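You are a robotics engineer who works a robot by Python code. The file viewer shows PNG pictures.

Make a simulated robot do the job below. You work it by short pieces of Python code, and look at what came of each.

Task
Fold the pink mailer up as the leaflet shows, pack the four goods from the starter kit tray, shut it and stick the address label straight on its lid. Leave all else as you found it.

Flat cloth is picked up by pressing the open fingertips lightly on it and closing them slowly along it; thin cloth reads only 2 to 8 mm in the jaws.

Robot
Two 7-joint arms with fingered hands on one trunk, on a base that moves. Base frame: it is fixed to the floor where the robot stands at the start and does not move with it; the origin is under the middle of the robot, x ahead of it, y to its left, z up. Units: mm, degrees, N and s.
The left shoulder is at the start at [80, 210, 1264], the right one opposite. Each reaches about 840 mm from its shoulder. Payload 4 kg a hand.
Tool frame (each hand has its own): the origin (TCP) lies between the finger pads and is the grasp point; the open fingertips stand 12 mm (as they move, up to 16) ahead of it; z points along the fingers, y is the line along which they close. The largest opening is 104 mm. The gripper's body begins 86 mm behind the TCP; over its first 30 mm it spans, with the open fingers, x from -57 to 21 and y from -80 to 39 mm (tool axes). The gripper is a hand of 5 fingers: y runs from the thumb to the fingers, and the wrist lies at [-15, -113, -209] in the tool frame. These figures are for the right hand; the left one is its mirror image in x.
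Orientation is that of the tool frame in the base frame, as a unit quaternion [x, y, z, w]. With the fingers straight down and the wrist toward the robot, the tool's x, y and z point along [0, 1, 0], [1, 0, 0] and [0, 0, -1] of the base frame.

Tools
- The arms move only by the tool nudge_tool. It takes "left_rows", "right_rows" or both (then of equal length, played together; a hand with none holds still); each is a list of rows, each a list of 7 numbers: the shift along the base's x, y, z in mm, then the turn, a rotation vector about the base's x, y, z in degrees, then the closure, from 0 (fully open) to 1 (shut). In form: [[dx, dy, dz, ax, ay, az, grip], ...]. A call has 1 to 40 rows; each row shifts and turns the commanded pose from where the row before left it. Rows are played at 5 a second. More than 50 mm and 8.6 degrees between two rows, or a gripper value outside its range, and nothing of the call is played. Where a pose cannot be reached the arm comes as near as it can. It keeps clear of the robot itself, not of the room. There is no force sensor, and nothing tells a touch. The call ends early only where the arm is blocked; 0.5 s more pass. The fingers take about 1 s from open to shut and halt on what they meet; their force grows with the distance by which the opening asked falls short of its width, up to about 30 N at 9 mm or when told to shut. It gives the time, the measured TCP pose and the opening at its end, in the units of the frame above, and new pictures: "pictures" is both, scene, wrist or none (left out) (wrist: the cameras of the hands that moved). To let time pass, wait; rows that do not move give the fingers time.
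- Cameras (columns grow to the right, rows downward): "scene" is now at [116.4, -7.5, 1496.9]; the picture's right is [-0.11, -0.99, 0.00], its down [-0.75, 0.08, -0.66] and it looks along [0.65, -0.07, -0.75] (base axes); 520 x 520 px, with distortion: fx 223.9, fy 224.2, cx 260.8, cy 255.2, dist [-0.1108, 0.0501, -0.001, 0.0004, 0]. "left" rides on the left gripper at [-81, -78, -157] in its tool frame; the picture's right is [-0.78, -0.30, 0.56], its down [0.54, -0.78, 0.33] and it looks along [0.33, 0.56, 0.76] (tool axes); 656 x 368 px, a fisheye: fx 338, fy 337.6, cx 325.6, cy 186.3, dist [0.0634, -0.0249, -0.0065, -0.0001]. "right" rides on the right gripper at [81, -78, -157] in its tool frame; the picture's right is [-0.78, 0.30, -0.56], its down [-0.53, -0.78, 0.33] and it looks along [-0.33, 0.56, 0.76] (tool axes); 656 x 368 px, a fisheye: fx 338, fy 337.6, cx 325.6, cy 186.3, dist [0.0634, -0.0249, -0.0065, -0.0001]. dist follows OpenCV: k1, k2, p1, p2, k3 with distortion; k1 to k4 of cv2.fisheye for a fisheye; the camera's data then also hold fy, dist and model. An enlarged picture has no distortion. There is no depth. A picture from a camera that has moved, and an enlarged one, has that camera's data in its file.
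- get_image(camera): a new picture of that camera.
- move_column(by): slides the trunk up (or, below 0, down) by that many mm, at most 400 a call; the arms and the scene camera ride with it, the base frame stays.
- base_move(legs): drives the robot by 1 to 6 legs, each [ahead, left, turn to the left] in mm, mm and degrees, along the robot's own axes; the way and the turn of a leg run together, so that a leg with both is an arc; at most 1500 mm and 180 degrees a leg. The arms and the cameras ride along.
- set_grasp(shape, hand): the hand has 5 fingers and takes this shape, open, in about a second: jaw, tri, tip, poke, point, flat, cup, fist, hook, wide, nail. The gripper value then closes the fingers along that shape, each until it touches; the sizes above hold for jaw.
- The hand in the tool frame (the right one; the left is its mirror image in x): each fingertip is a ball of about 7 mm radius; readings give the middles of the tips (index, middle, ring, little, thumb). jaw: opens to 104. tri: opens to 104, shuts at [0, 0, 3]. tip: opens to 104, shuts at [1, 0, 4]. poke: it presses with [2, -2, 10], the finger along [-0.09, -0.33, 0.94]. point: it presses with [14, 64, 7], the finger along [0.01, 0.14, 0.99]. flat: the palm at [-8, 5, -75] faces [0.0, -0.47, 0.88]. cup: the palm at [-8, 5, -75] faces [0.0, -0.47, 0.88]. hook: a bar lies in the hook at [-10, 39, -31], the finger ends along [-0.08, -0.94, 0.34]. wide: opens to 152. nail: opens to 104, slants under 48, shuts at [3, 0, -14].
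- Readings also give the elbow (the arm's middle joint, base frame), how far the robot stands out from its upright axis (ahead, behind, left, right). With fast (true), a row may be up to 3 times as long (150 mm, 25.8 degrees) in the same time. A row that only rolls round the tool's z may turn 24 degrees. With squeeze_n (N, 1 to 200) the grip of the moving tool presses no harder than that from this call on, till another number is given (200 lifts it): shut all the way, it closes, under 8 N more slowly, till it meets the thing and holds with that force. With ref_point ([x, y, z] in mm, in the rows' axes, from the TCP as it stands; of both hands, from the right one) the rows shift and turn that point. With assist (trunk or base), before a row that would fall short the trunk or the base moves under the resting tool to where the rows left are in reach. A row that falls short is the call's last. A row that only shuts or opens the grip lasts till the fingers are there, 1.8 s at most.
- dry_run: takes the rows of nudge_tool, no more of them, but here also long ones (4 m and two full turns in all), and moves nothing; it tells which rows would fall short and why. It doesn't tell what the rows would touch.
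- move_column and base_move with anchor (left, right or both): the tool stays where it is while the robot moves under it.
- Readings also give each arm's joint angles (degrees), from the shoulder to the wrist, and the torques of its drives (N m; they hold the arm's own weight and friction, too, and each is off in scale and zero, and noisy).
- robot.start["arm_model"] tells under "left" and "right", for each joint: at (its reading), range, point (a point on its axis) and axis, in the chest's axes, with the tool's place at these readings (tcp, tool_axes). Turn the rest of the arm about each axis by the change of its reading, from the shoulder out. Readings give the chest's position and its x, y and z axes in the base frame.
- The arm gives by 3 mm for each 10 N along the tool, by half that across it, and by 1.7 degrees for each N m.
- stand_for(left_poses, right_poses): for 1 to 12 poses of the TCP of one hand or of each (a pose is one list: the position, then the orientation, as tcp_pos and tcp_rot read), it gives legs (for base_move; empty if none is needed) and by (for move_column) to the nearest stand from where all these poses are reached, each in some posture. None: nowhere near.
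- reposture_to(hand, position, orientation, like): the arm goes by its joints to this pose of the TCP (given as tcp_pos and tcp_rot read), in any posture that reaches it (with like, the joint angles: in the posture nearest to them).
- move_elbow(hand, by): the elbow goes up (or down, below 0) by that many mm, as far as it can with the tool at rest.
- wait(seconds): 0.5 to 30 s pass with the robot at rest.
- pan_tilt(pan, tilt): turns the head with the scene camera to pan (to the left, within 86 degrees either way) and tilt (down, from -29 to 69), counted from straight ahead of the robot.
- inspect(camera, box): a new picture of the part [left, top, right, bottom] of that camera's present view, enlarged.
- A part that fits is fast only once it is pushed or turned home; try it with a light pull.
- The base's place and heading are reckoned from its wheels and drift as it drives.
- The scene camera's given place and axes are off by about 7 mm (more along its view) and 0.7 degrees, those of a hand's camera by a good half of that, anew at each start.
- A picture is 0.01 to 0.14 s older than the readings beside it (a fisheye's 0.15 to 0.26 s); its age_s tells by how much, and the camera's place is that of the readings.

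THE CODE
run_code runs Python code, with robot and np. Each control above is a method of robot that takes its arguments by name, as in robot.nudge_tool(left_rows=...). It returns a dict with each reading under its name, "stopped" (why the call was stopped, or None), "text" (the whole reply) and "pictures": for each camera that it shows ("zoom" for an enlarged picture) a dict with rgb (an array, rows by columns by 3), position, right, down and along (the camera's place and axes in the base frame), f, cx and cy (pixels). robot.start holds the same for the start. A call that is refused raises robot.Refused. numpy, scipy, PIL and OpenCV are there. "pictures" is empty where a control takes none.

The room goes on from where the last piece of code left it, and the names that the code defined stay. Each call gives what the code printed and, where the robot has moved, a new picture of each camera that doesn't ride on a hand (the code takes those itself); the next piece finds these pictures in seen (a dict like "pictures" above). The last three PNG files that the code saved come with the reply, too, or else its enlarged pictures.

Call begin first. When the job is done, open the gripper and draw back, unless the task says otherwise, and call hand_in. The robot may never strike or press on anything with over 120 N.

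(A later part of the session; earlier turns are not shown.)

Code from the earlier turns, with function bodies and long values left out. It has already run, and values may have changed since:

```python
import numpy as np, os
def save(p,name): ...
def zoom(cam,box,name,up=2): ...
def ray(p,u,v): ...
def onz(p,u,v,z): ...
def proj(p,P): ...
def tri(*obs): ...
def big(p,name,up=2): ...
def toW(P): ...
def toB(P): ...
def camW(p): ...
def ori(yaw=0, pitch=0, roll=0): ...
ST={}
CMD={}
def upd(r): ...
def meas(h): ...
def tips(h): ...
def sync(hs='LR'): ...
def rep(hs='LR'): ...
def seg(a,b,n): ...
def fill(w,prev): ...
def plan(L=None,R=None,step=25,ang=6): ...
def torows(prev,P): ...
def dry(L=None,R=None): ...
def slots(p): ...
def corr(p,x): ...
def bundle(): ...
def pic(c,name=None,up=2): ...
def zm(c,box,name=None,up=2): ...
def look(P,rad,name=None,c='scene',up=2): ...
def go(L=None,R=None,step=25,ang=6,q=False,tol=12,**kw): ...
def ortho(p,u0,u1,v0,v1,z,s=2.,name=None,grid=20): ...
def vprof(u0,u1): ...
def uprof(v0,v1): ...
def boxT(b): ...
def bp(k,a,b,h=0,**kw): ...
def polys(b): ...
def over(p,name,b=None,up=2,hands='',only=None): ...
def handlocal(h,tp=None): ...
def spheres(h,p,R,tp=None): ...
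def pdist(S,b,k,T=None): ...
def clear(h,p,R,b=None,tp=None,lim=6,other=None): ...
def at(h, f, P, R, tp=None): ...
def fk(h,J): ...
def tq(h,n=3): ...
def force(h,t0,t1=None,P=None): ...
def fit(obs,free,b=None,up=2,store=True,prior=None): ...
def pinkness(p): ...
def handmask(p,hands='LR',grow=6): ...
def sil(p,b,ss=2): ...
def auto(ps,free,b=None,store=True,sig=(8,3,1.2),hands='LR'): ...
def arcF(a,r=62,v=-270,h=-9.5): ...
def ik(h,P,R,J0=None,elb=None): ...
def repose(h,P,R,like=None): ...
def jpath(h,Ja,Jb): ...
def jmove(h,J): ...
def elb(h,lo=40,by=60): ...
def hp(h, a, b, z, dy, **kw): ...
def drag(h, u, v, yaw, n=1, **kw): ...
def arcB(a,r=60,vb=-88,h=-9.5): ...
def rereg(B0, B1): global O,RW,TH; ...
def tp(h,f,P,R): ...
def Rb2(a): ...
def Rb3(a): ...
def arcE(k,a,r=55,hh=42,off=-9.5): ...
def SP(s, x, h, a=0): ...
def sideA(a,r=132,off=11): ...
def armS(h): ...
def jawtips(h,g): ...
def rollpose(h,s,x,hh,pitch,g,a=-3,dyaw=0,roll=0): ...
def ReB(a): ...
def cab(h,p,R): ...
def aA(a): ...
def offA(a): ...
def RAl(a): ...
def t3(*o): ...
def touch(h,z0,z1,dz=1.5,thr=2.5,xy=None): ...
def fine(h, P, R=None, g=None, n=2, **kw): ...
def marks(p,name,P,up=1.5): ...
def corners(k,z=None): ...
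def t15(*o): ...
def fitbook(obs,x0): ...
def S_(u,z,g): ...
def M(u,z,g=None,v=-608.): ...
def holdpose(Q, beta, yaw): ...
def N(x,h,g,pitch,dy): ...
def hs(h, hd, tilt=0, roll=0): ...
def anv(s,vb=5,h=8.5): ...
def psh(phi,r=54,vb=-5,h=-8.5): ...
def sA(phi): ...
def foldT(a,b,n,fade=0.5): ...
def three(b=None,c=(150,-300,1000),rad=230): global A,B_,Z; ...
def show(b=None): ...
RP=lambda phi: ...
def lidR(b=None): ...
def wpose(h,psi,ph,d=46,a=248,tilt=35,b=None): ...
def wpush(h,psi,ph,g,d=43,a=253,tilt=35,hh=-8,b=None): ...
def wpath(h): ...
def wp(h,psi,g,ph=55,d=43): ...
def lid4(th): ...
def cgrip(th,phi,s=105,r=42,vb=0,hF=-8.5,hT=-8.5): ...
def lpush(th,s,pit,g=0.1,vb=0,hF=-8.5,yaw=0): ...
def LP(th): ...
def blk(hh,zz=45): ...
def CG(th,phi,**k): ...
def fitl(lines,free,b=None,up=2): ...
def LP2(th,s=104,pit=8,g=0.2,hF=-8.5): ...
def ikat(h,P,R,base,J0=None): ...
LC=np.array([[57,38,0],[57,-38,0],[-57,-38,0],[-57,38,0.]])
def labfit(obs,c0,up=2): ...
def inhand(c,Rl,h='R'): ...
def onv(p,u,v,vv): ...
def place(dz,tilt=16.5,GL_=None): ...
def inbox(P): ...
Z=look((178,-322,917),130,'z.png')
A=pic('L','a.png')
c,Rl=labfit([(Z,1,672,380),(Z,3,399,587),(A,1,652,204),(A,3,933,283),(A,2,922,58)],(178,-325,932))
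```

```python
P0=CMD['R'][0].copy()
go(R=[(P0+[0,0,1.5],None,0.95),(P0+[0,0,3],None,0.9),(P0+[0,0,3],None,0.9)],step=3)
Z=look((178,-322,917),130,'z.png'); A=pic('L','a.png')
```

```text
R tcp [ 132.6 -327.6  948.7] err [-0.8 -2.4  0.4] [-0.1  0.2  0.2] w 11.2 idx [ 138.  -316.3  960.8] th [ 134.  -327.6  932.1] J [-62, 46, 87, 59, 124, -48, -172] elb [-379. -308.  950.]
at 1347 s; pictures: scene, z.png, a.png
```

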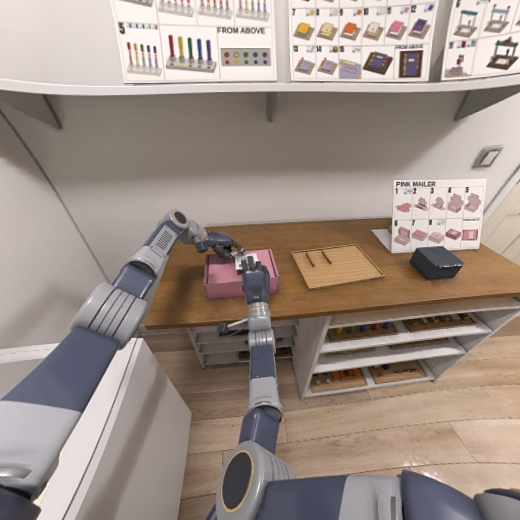

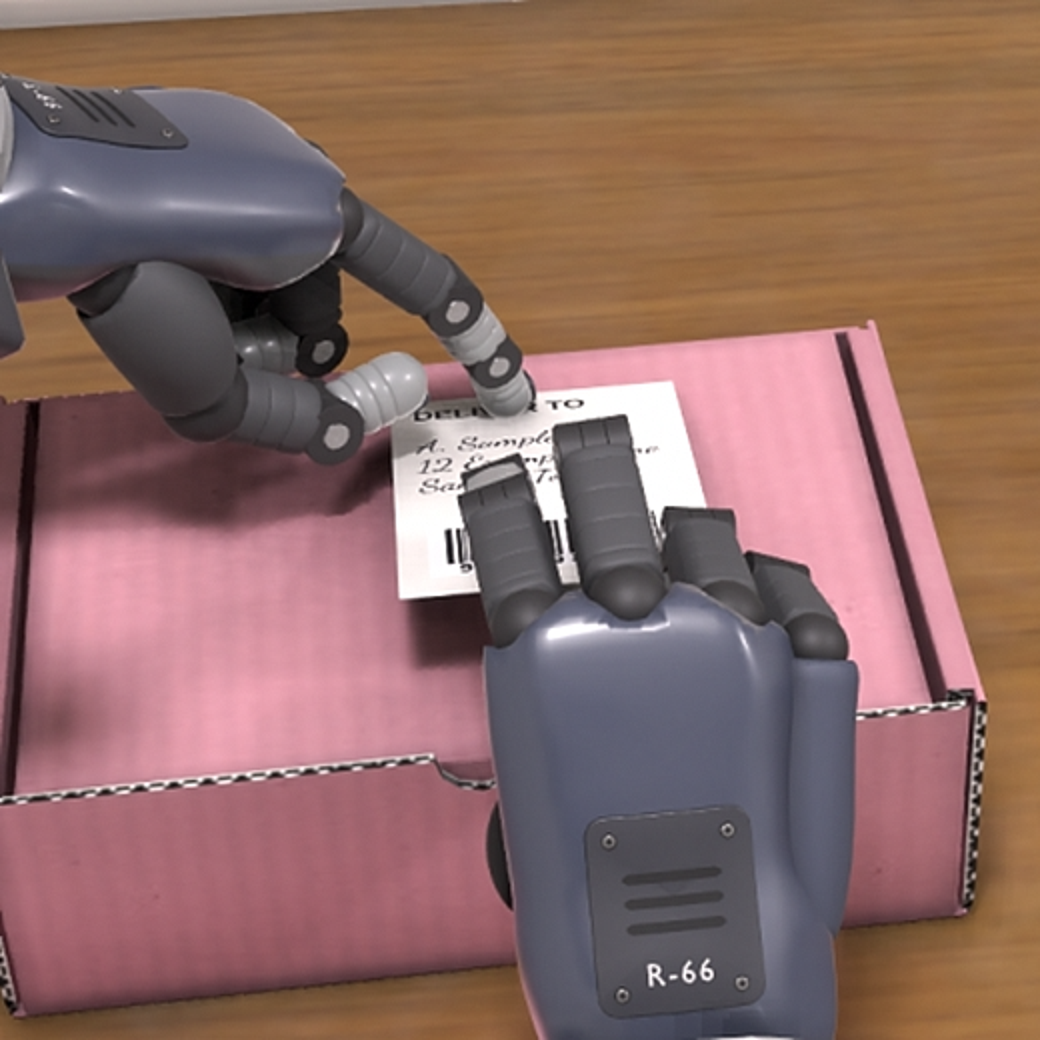

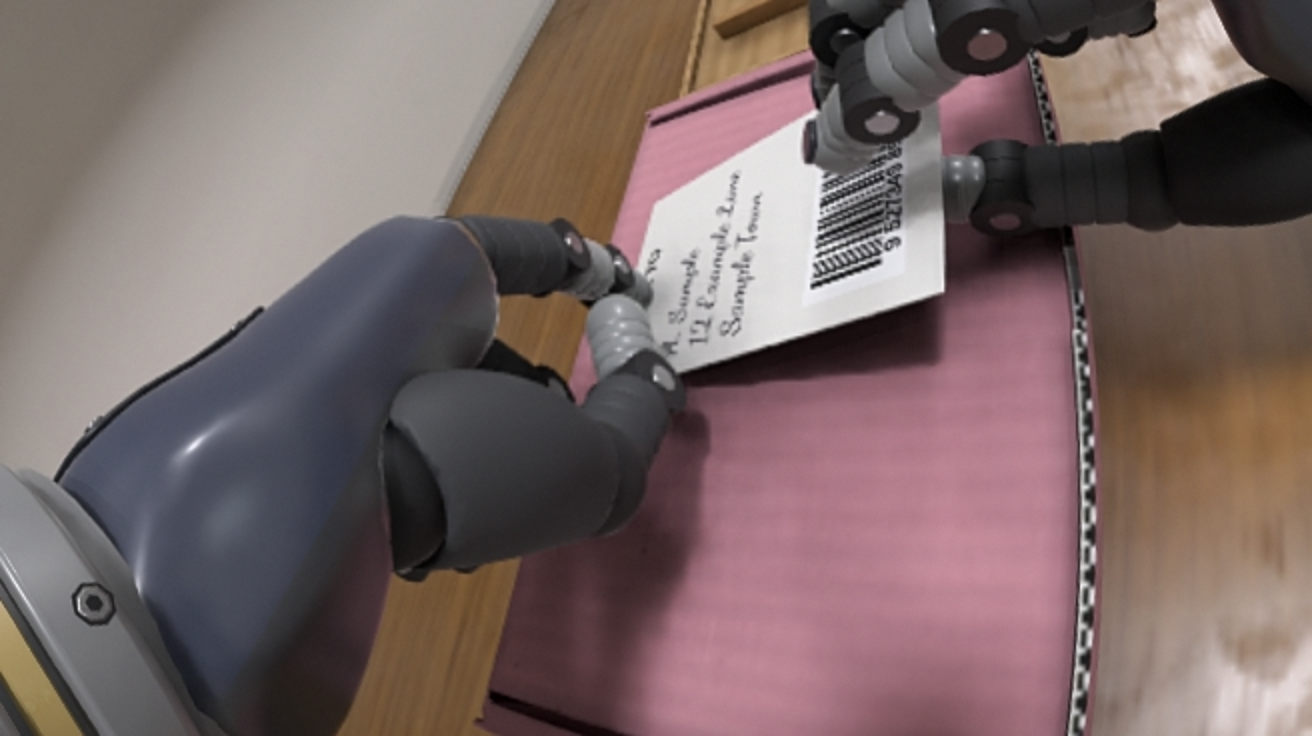

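```python
P1=CMD['R'][0].copy(); L1=CMD['L'][0].copy()
go(R=[(P1+[-24,0,0.5],None,0.9)],L=[(L1+[0,0,-1],None)],step=3)
go(R=[(P1+[-55,0,4],None,0.9)],step=8)
Z=look((178,-322,917),130,'z.png'); A=pic('L','a.png')
```

```text
L tcp [ 201.  -258.3  913.4] err [-2.  -1.5  2.4] [-0.2 -0.2 -0.2] w 0.0 idx [ 221.5 -316.9  921.8] th [ 198.5 -290.9  944. ] J [1, 81, -39, 10, 77, -62, -62] elb [-161.  -81. 1097.]
R tcp [ 108.  -328.2  949.5] err [-1.4 -3.   0.7] [-0.1  0.2  0.2] w 10.0 idx [ 113.3 -319.5  960.7] th [ 110.6 -328.6  936.6] J [-69, 44, 90, 65, 125, -47, -171] elb [-404. -310.  946.]
R tcp [  77.5 -330.   953.3] err [-0.9 -4.7  1. ] [-0.2  0.1  0.1] w 10.0 idx [  82.9 -321.2  964.5] th [  80.1 -330.4  940.4] J [-78, 42, 96, 73, 127, -46, -169] elb [-438. -307.  941.]
at 1351 s; pictures: scene, z.png, a.png
```

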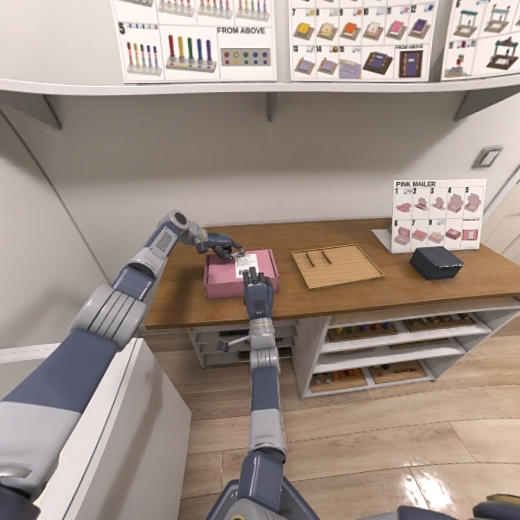

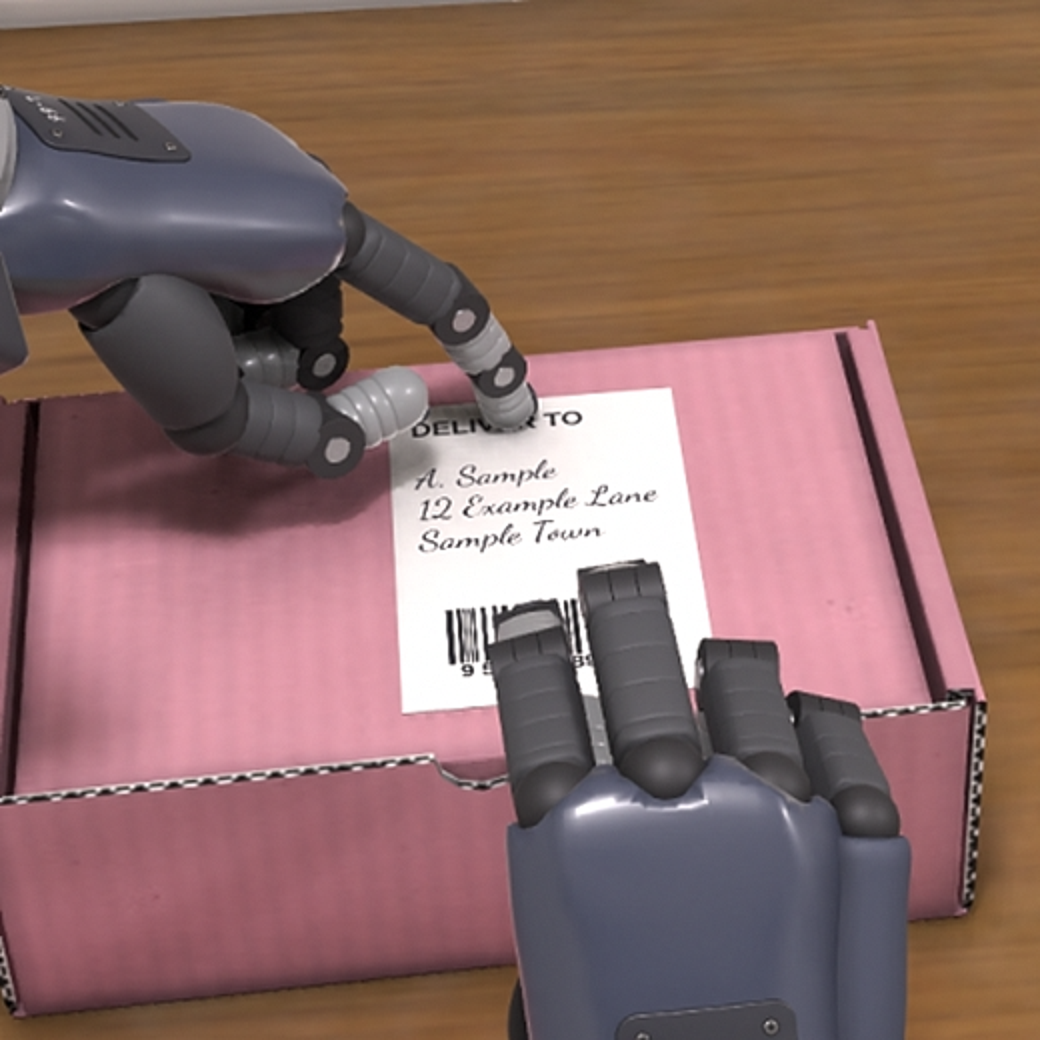

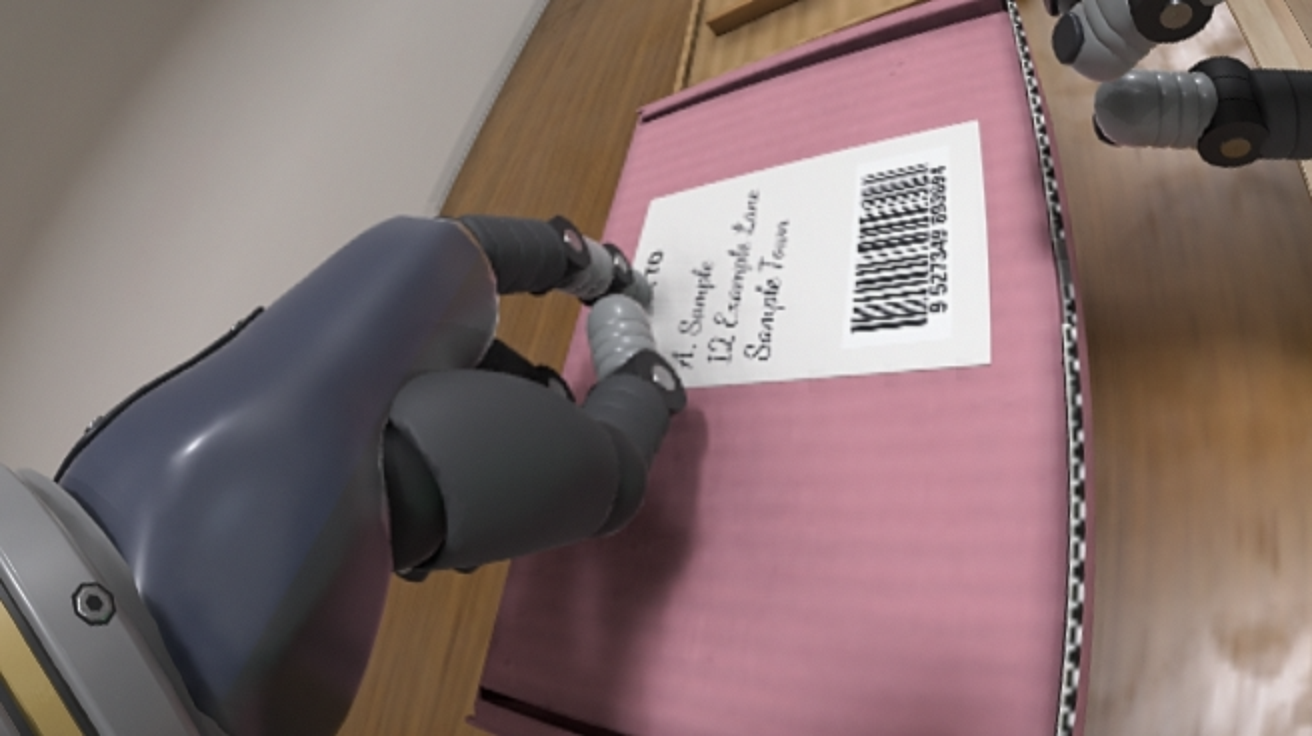

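```python
for nm,(u,v) in dict(FR=(670,388),NL=(402,713),midL=(390,470),midR=(708,630),nearEdge=(497,706),farEdge=(545,397)).items():
    print(nm,inbox(onz(Z,u/2-.5,v/2-.5,917)).round(1))
for nm,(u,v) in dict(FR=(650,199),NL=(990,363),NR=(978,121),midL=(690,387),front1=(1010,5),front2=(1068,730),backR=(637,110),backL=(470,718)).items():
    print('A',nm,inbox(onz(A,u/2-.5,v/2-.5,917)).round(1))
```

```text
FR [ 54.1 -59.8  74. ]
NL [-61.6  17.9  74. ]
midL [29.6 16.3 74. ]
midR [-42.9 -57.3  74. ]
nearEdge [-62.3  -4.4  74. ]
farEdge [ 54.8 -26.2  74. ]
A FR [ 52.6 -59.8  74. ]
A NL [-60.3  18.8  74. ]
A NR [-61.  -53.6  74. ]
A midL [18.2 16.7 74. ]
A front1 [ -76.2 -101.8   74. ]
A front2 [-78.5  90.4  74. ]
A backR [  74.9 -116.5   74. ]
A backL [ 71.2 116.8  74. ]
at 1351 s; pictures: none, as the robot has not moved
```

```python
RK=ori(12,19)
way=[(np.array([55,-345,1000.]),ori(3,70),0.9),(np.array([70,-380,1020.]),RK,0.9)]
print(np.round(CMD['R'][1],2)); 
if dry(R=way):
    go(R=way,squeeze_n=200)
    upd(robot.set_grasp(shape='poke',hand='right')); CMD['R']=list(CMD['R']); CMD['R'][2]=0
    rep(); print(np.round(ST['right_fingertips'],1))
Z=look((150,-322,960),200,'z.png')
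```

```text
[[-0.   0.1  1. ]
 [ 1.  -0.   0. ]
 [ 0.   1.  -0.1]]
DRY: every row is in reach
R tcp [  68.5 -384.4 1019.9] err [-1.5 -4.4 -0.1] [ 0.1  0.1 -0.1] w 9.9 idx [  79.  -373.3 1020. ] th [  58.6 -387.1 1011.7] J [-61, 96, 91, 96, -46, -56, -65] elb [-331. -240. 1194.]
L tcp [ 202.9 -259.1  912. ] err [-0.2 -2.3  1. ] [-0.1 -0.1 -0.3] w 0.0 idx [ 224.  -319.1  920.9] th [ 200.4 -291.7  942.5] J [0, 81, -39, 9, 77, -62, -62] elb [-160.  -82. 1102.]
R tcp [  68.6 -384.2 1020. ] err [-1.4 -4.2  0. ] [ 0.1 -0.  -0.1] w 0.0 idx [  74.5 -381.1 1018.1] th [  54.6 -375.8 1055.6] J [-61, 95, 91, 96, -46, -56, -65] elb [-332. -242. 1194.]
[[  1.8   5.4   3.9]
 [ -9.3  -3.  -41.8]
 [-24.9  -8.6 -49.5]
 [-37.9  -9.1 -55.2]
 [ 11.1   0.3 -37.5]]
at 1356 s; pictures: scene, z.png
```

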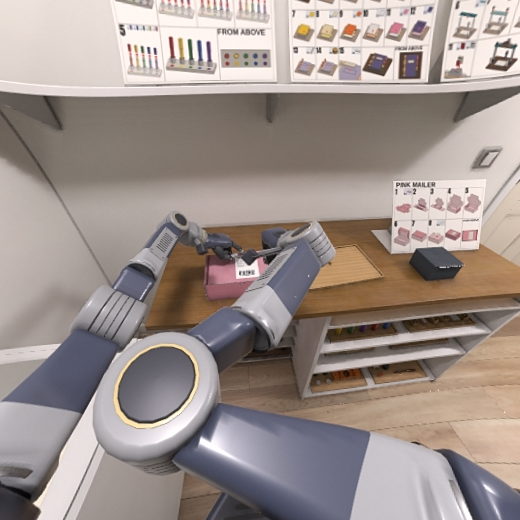

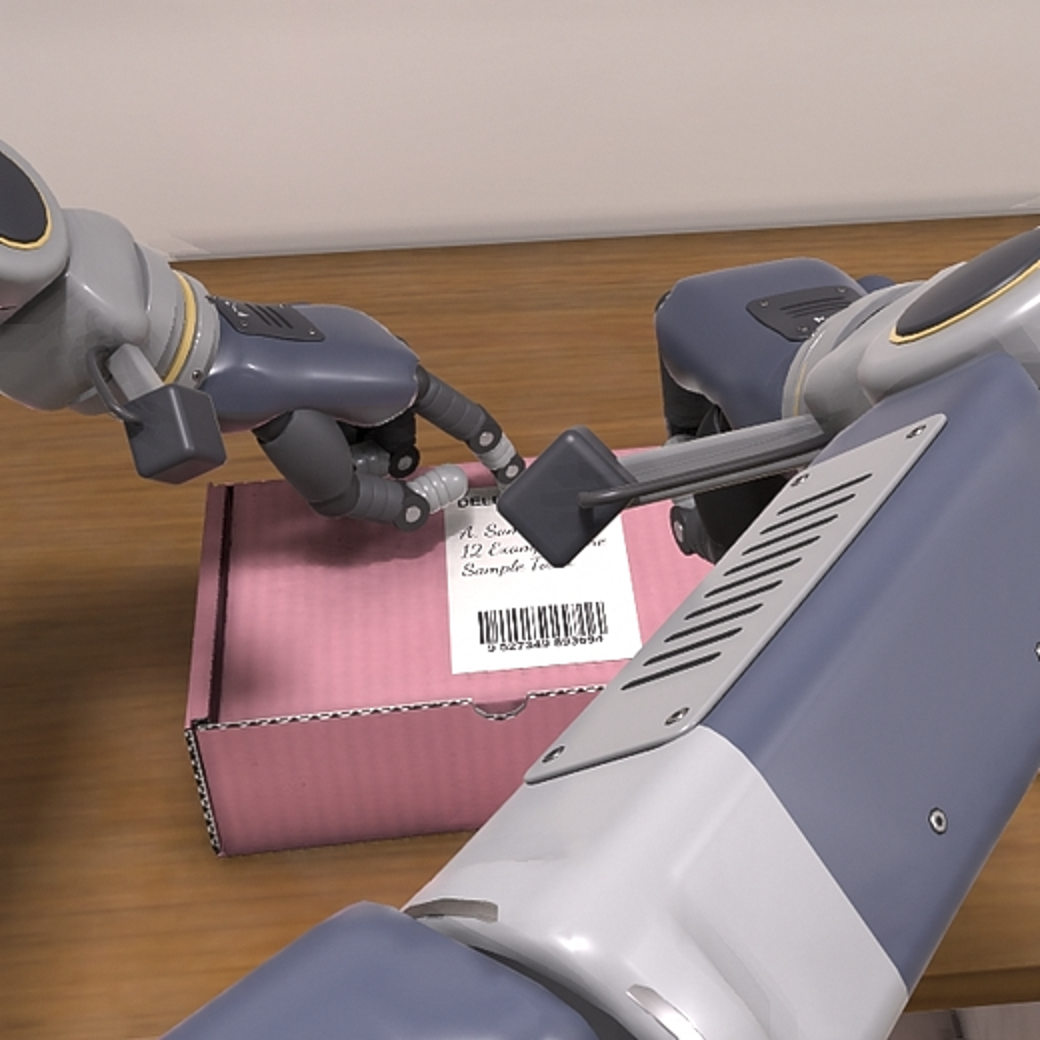

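```python
TPK=np.array(ST['right_fingertips'],float)
def onlab(a,b,z):
    P=bp('floor',-3.7+a,-20.7+b,0); P[2]=z; return P
Pk=at('R',0,onlab(-12,0,945),RK,TPK)
way=[(Pk+[-30,-20,45],RK,0),(Pk,RK,0)]
if dry(R=way+[(Pk+[0,0,-35],RK,0)]):
    go(R=way[0]); 
    fine('R',Pk,RK,0); rep()
A=pic('L','a.png'); B_=pic('R','b.png')
```

```text
DRY: every row is in reach
R tcp [ 124.3 -351.4  990.6] err [-0.2 -2.5 -1.3] [ 0.1  0.1 -0.1] w 0.0 idx [ 125.  -348.8  988.4] th [ 106.8 -348.5 1028.2] J [-56, 91, 94, 81, -47, -47, -58] elb [-310. -253. 1174.]
L tcp [ 203.1 -258.8  911.9] err [ 0.  -2.   0.9] [-0.1 -0.1 -0.3] w 0.0 idx [ 224.3 -319.6  921. ] th [ 200.6 -291.5  942.4] J [0, 81, -39, 10, 77, -62, -62] elb [-160.  -83. 1100.]
R tcp [ 154.9 -329.3  948.7] err [ 0.1 -4.5 -0.5] [ 0.   0.  -0.1] w 0.0 idx [ 155.6 -326.7  946.5] th [ 137.3 -326.4  986.2] J [-52, 87, 97, 70, -46, -39, -55] elb [-294. -262. 1148.]
at 1362 s; pictures: scene, a.png, b.png
```

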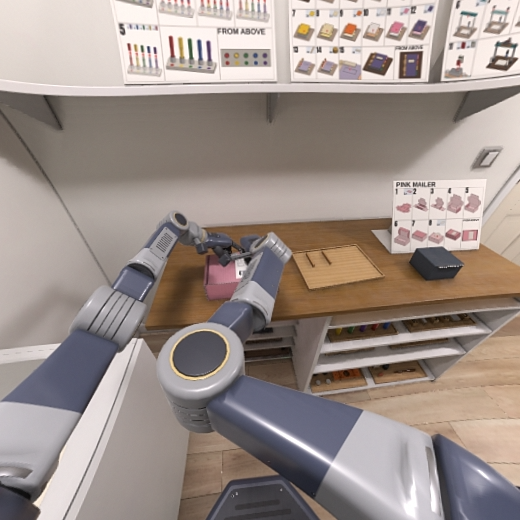

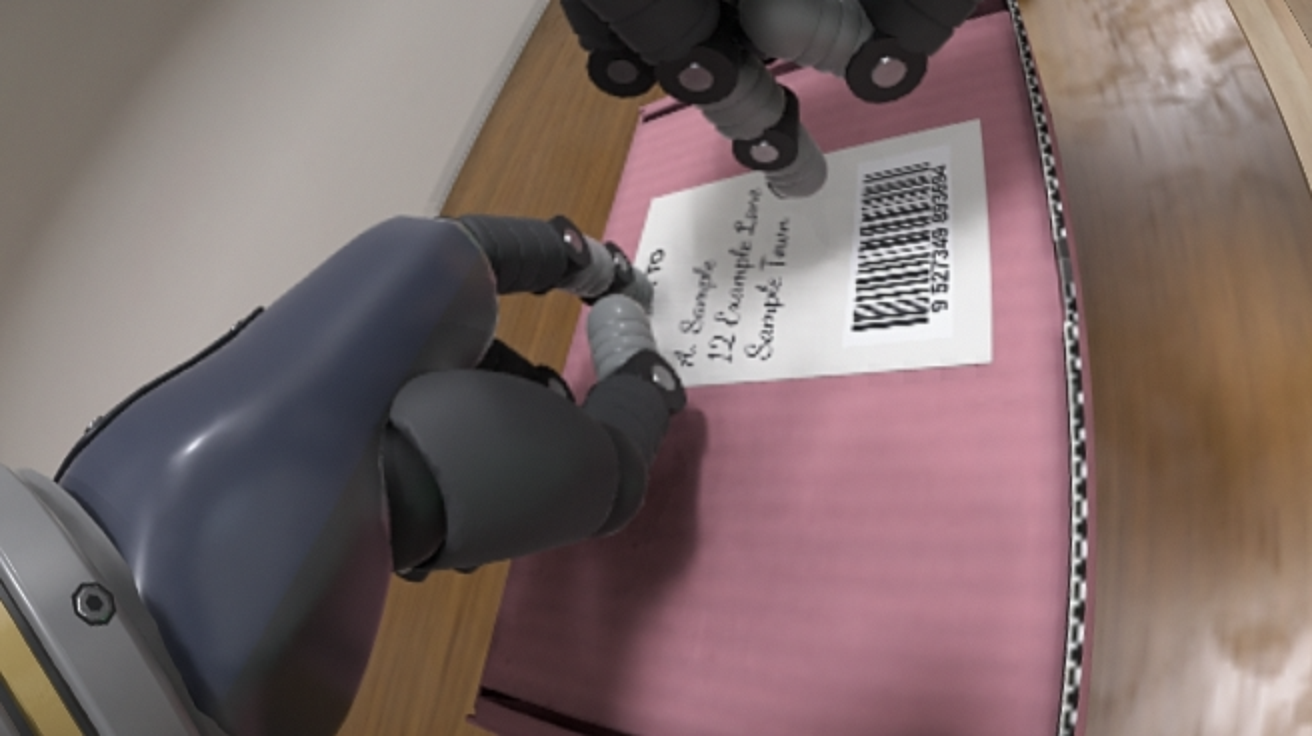

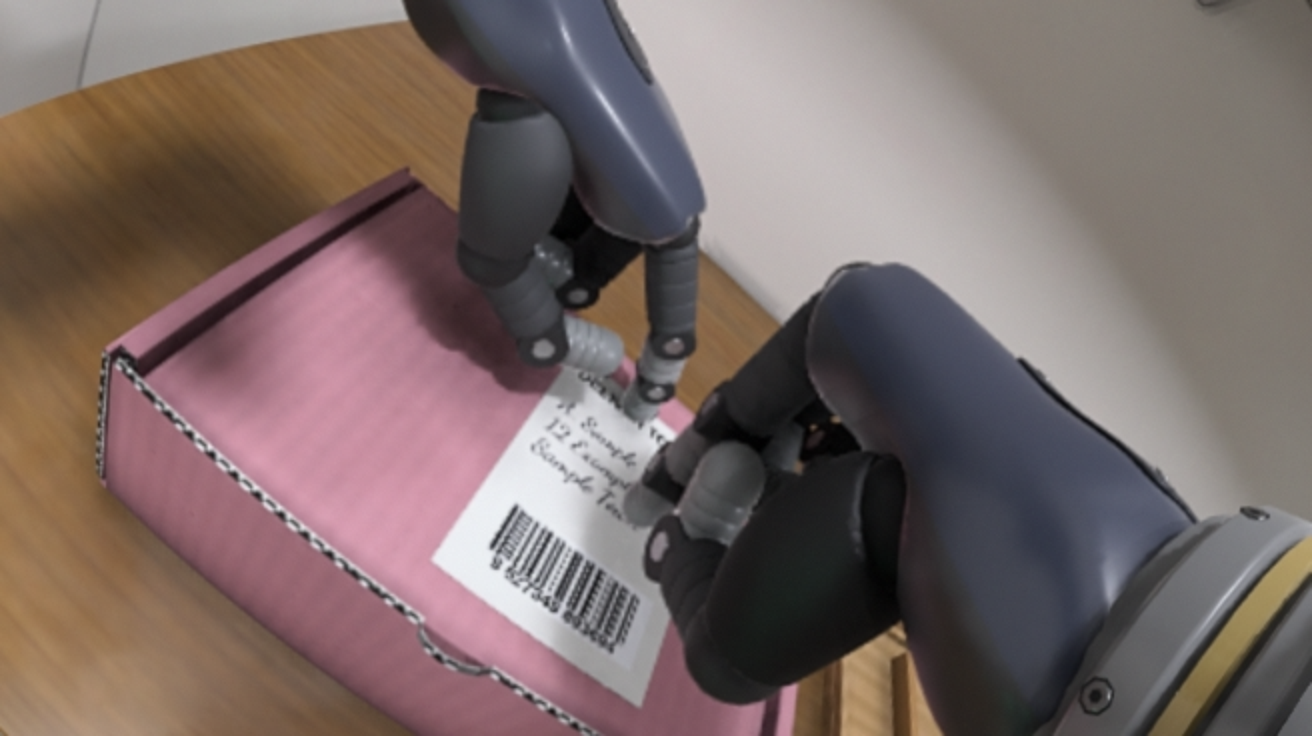

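```python
C0=CMD['R'][0].copy(); z0=tips('R')[0][2]
go(R=(C0+[0,0,928-z0],None),step=8,q=True); t0=tq('R')
for zt in (924,921,918,915):
    go(R=(C0+[0,0,zt-z0],None),step=3,q=True)
    F=force('R',t0,P=tips('R')[0]); print(zt,'tip',tips('R')[0].round(1),'err',(meas('R')[0]-CMD['R'][0]).round(1),'F',F.round(1),np.round(ST['right_fingertips'][0],1))
    if np.linalg.norm(F)>12: break
A=pic('L','a.png'); B_=pic('R','b.png')
```

```text
924 tip [ 156.1 -325.4  925. ] err [ 0.6 -3.1  0.5] F [-0.4 -0.1  0.2] [2.4 0.4 2.5]
921 tip [ 156.1 -325.2  920.4] err [ 0.5 -2.9 -1.1] F [0.4 0.1 0. ] [2.4 0.4 2.5]
918 tip [ 156.2 -325.1  919.5] err [ 0.4 -2.7  1.1] F [-0.5  0.3  3.5] [2.2 0.6 2.7]
915 tip [ 156.6 -325.9  918.7] err [ 0.6 -2.8  4.1] F [-2.8  0.1  7.7] [1.5 0.4 3.4]
at 1374 s; pictures: scene, a.png, b.png
```

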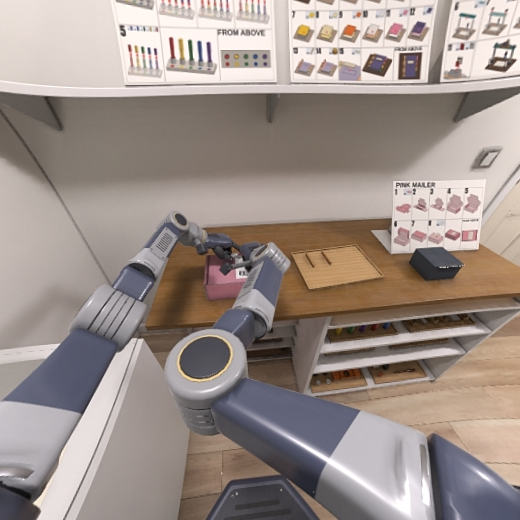

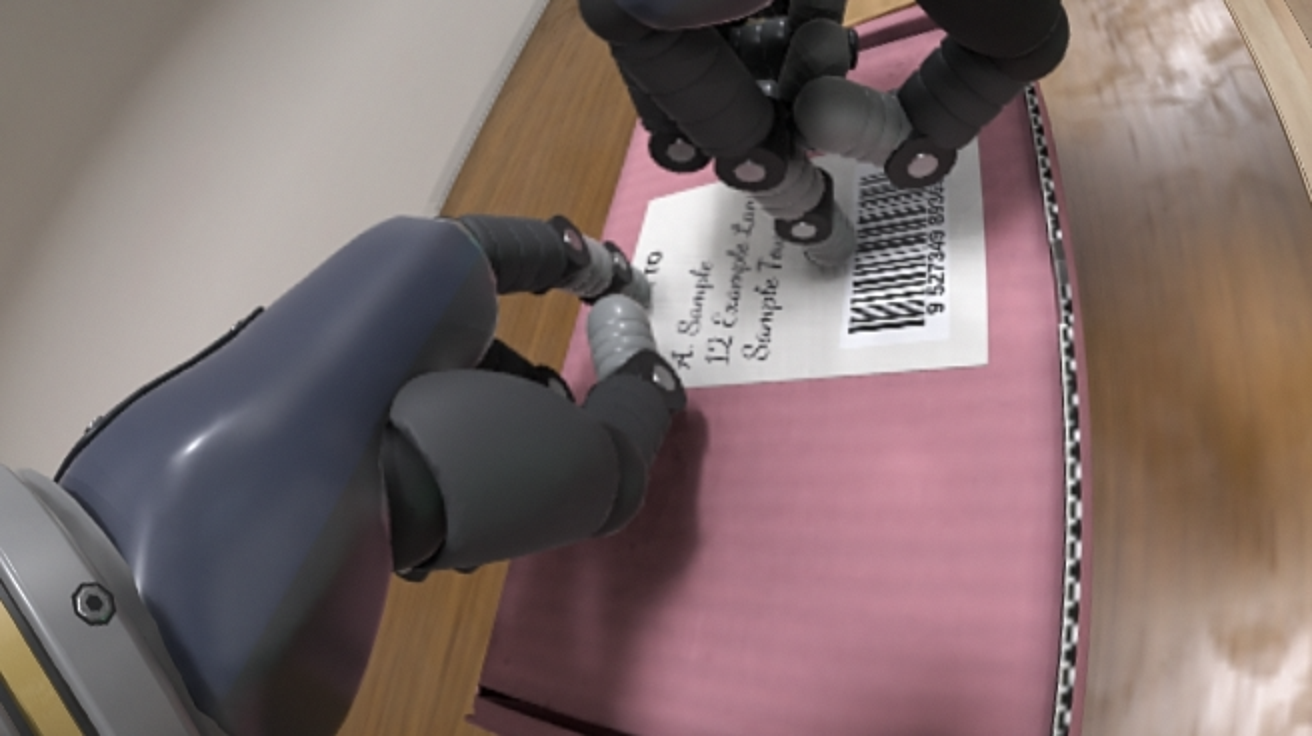

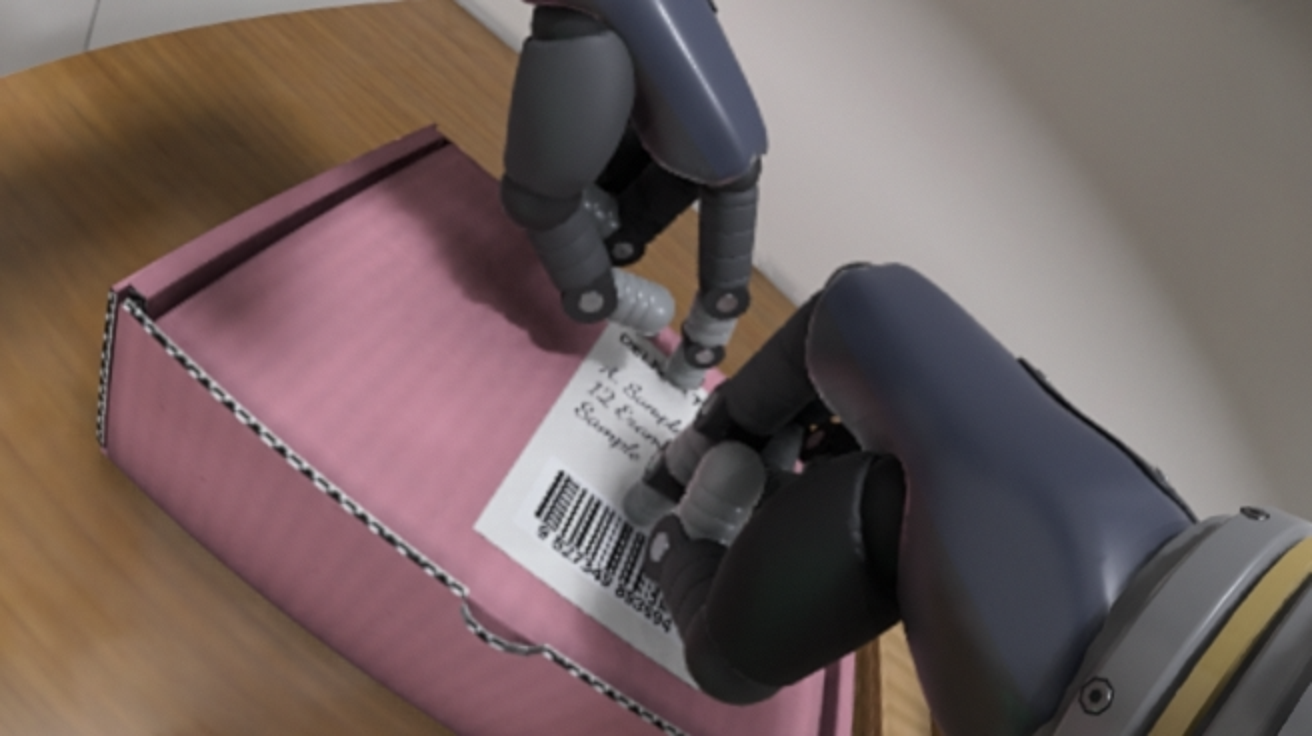

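```python
go(R=(C0+[-1,0,912.5-z0],None),step=3,q=True)
F=force('R',t0,P=tips('R')[0]); print('tip',tips('R')[0].round(1),'F',F.round(1))
L1=CMD['L'][0].copy()
way=[(L1+[-2,2,15],None),(L1+[-25,50,50],None)]
if dry(L=way):
    go(L=way[0],step=4,q=True); go(L=way[1])
go(R=(C0+[0,0,938-z0],None),step=5)
A=pic('L','a.png'); B_=pic('R','b.png')
```

```text
tip [ 156.1 -325.5  920.1] F [-0.8 -0.4 10.3]
DRY: every row is in reach
L tcp [ 177.9 -210.3  962.4] err [-0.1 -3.6  1.4] [ 0.  -0.1 -0.1] w 0.1 idx [ 199.2 -270.7  971.7] th [ 175.5 -243.1  992.9] J [12, 77, -42, 31, 75, -71, -52] elb [-173.  -22. 1081.]
R tcp [ 154.7 -329.1  938.8] err [-0.2 -4.2 -1.9] [ 0.2  0.1 -0.1] w 0.0 idx [ 155.9 -326.3  936.1] th [ 137.1 -326.3  976.4] J [-52, 86, 98, 70, -46, -38, -56] elb [-291. -262. 1144.]
at 1383 s; pictures: scene, a.png, b.png
```

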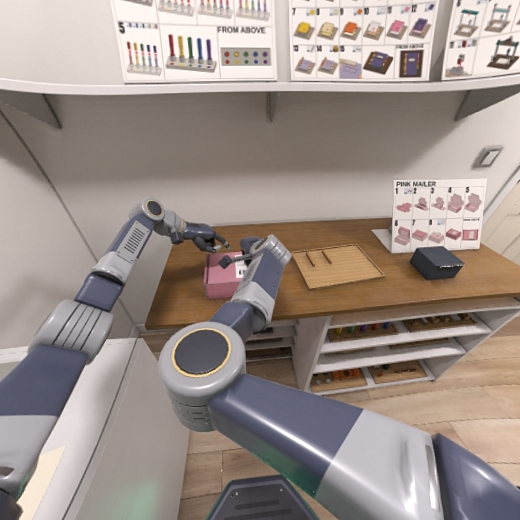

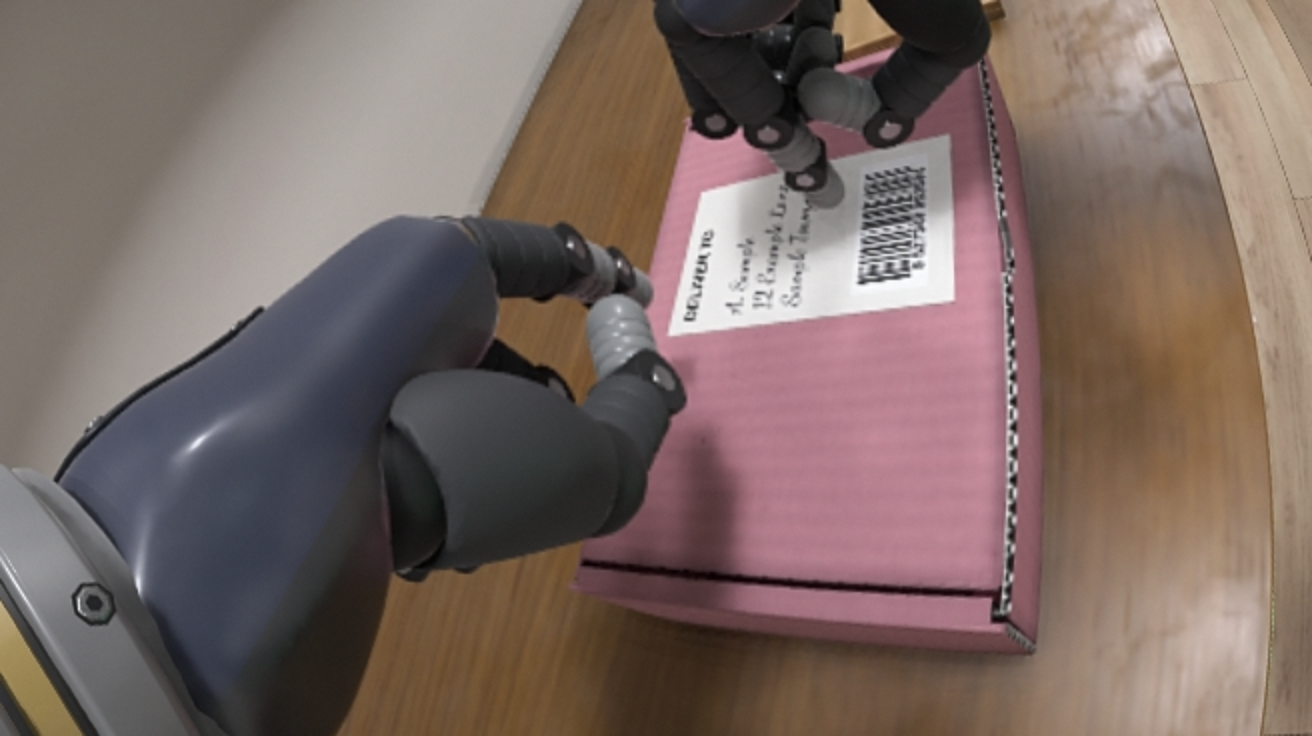

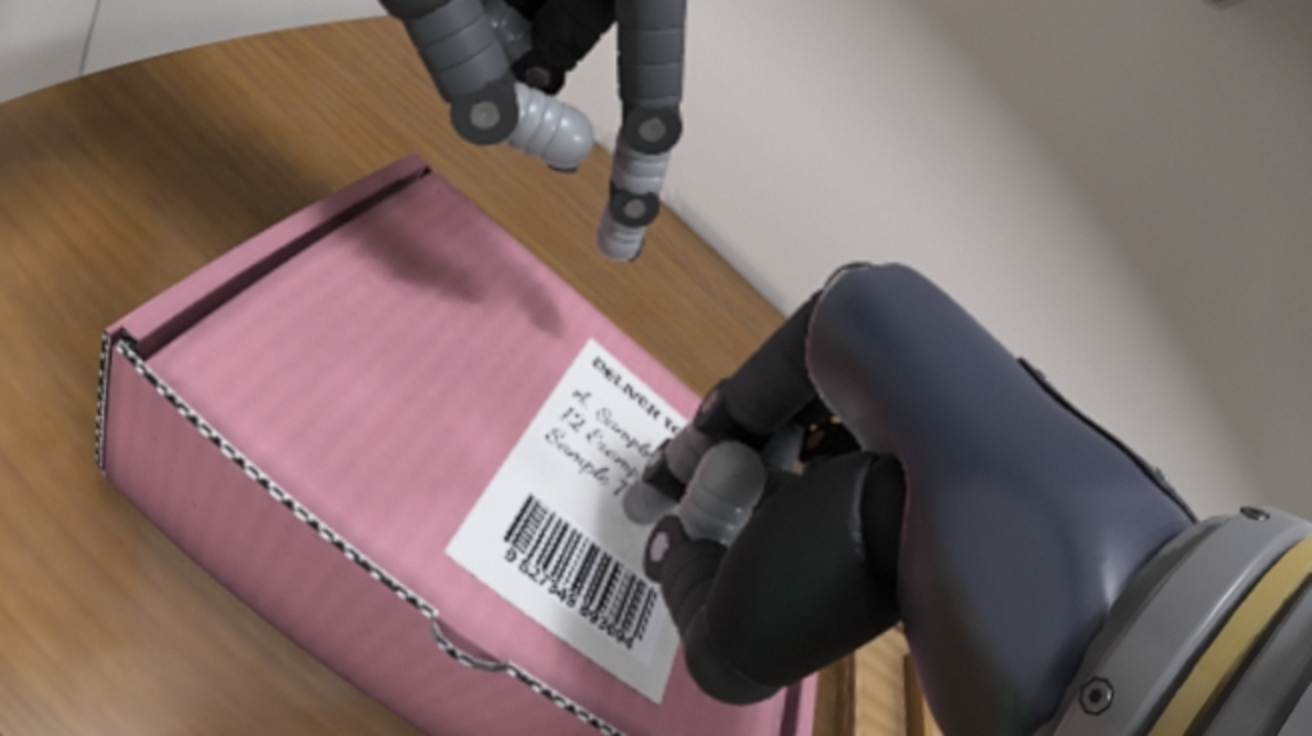

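```python
L1=CMD['L'][0].copy()
if dry(L=(L1+[-15,40,25],None)): go(L=(L1+[-15,40,25],None))
off=C0-onlab(-12,0,z0)   # command minus fingertip, as found in free air
pts=[(2,0),(44,0),(44,25),(2,25),(-42,25),(-42,0),(-42,-25),(2,-25),(44,-25)]
for a,b in pts[:3]:
    P=lambda z:onlab(a,b,z)+off
    go(R=[(P(936),RK,0)],q=True); go(R=(P(927),None),step=8,q=True); t0=tq('R',1)
    go(R=(P(913)+[-.7,0,0],None),step=3.5,q=True); F=force('R',t0,tq('R',2),P=tips('R')[0])
    print((a,b),inbox(tips('R')[0]).round(1),'F',F.round(1))
    go(R=(P(936),None),step=8,q=True)
A=pic('L','a.png'); B_=pic('R','b.png')
```

```text
DRY: every row is in reach
L tcp [ 162.9 -168.9  987.5] err [-0.2 -2.2  1.5] [-0.1 -0.2 -0.1] w 0.1 idx [ 184.1 -229.3  996.9] th [ 160.4 -201.6 1018. ] J [19, 77, -42, 39, 77, -76, -49] elb [-184.   14. 1083.]
(2, 0) [ -3.8 -20.8  78.3] F [ 0.2  0.5 12.1]
(44, 0) [ 35.2 -20.8  77.7] F [ 0.4  0.4 11.4]
(44, 25) [38.7  2.7 79. ] F [-1.1 -0.7 13.7]
at 1402 s; pictures: scene, a.png, b.png
```

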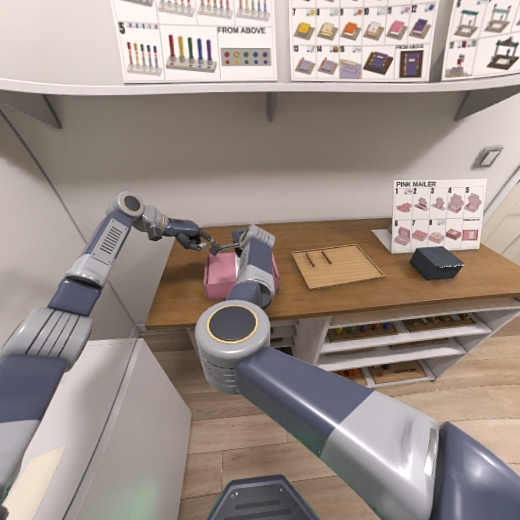

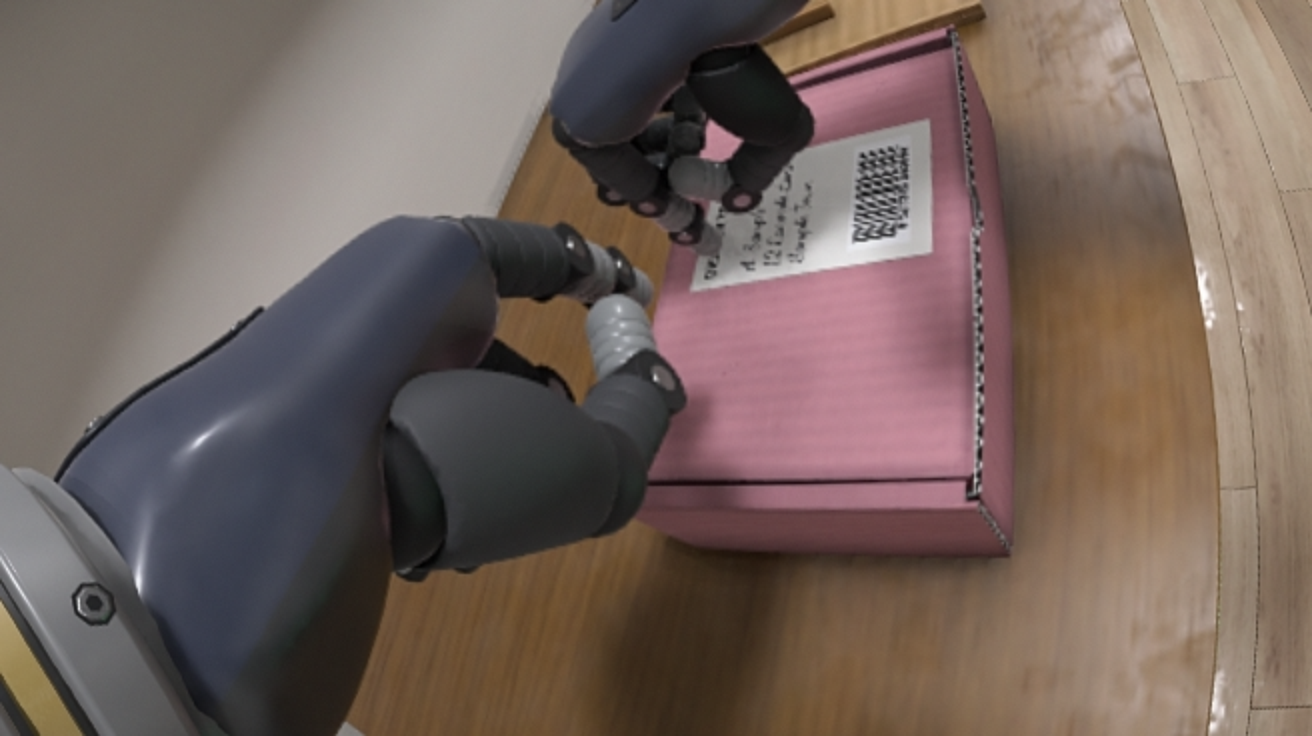

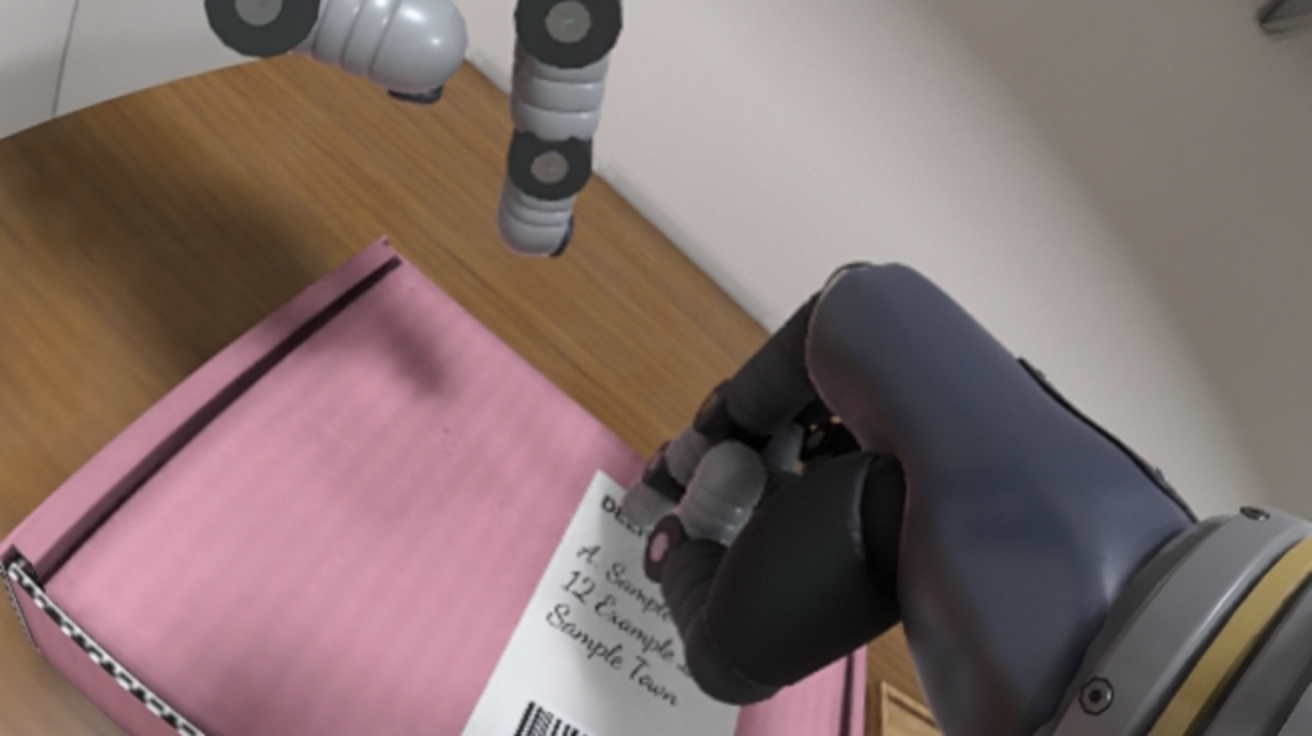

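```python
for a,b in pts[3:]:
    P=lambda z:onlab(a,b,z)+off
    go(R=[(P(936),RK,0)],q=True); go(R=(P(927),None),step=8,q=True); t0=tq('R',1)
    go(R=(P(913)+[-.7,0,0],None),step=3.5,q=True); F=force('R',t0,tq('R',2),P=tips('R')[0])
    print((a,b),inbox(tips('R')[0]).round(1),'F',F.round(1))
    go(R=(P(936),None),step=8,q=True)
rep()
A=pic('L','a.png'); B_=pic('R','b.png')
```

```text
(2, 25) [-4.9  3.2 76.9] F [-0.8  0.2 12.9]
(-42, 25) [-49.    3.2  75.8] F [-1.2 -1.7 10.6]
(-42, 0) [-50.4 -22.2  74.9] F [-2.8 -0.6  9.6]
(-42, -25) [-48.7 -46.3  75.5] F [-0.9  0.4  8.9]
(2, -25) [ -5.  -47.   76.4] F [ 1.2  0.2 10.7]
(44, -25) [ 38.5 -46.7  80.4] F [-0.3  0.6 13.6]
L tcp [ 162.7 -168.4  986.4] err [-0.3 -1.7  0.4] [-0.  -0.  -0.3] w 0.1 idx [ 183.9 -228.9  995.7] th [ 160.3 -201.1 1016.9] J [19, 77, -42, 39, 77, -76, -49] elb [-182.   14. 1087.]
R tcp [ 214.8 -353.8  938. ] err [ 3.3 -5.4 -0.7] [ 0.1 -0.  -0.1] w 0.0 idx [ 216.3 -351.2  935.9] th [ 197.7 -350.6  976.4] J [-39, 84, 95, 52, -49, -36, -49] elb [-241. -311. 1138.]
at 1436 s; pictures: scene, a.png, b.png
```

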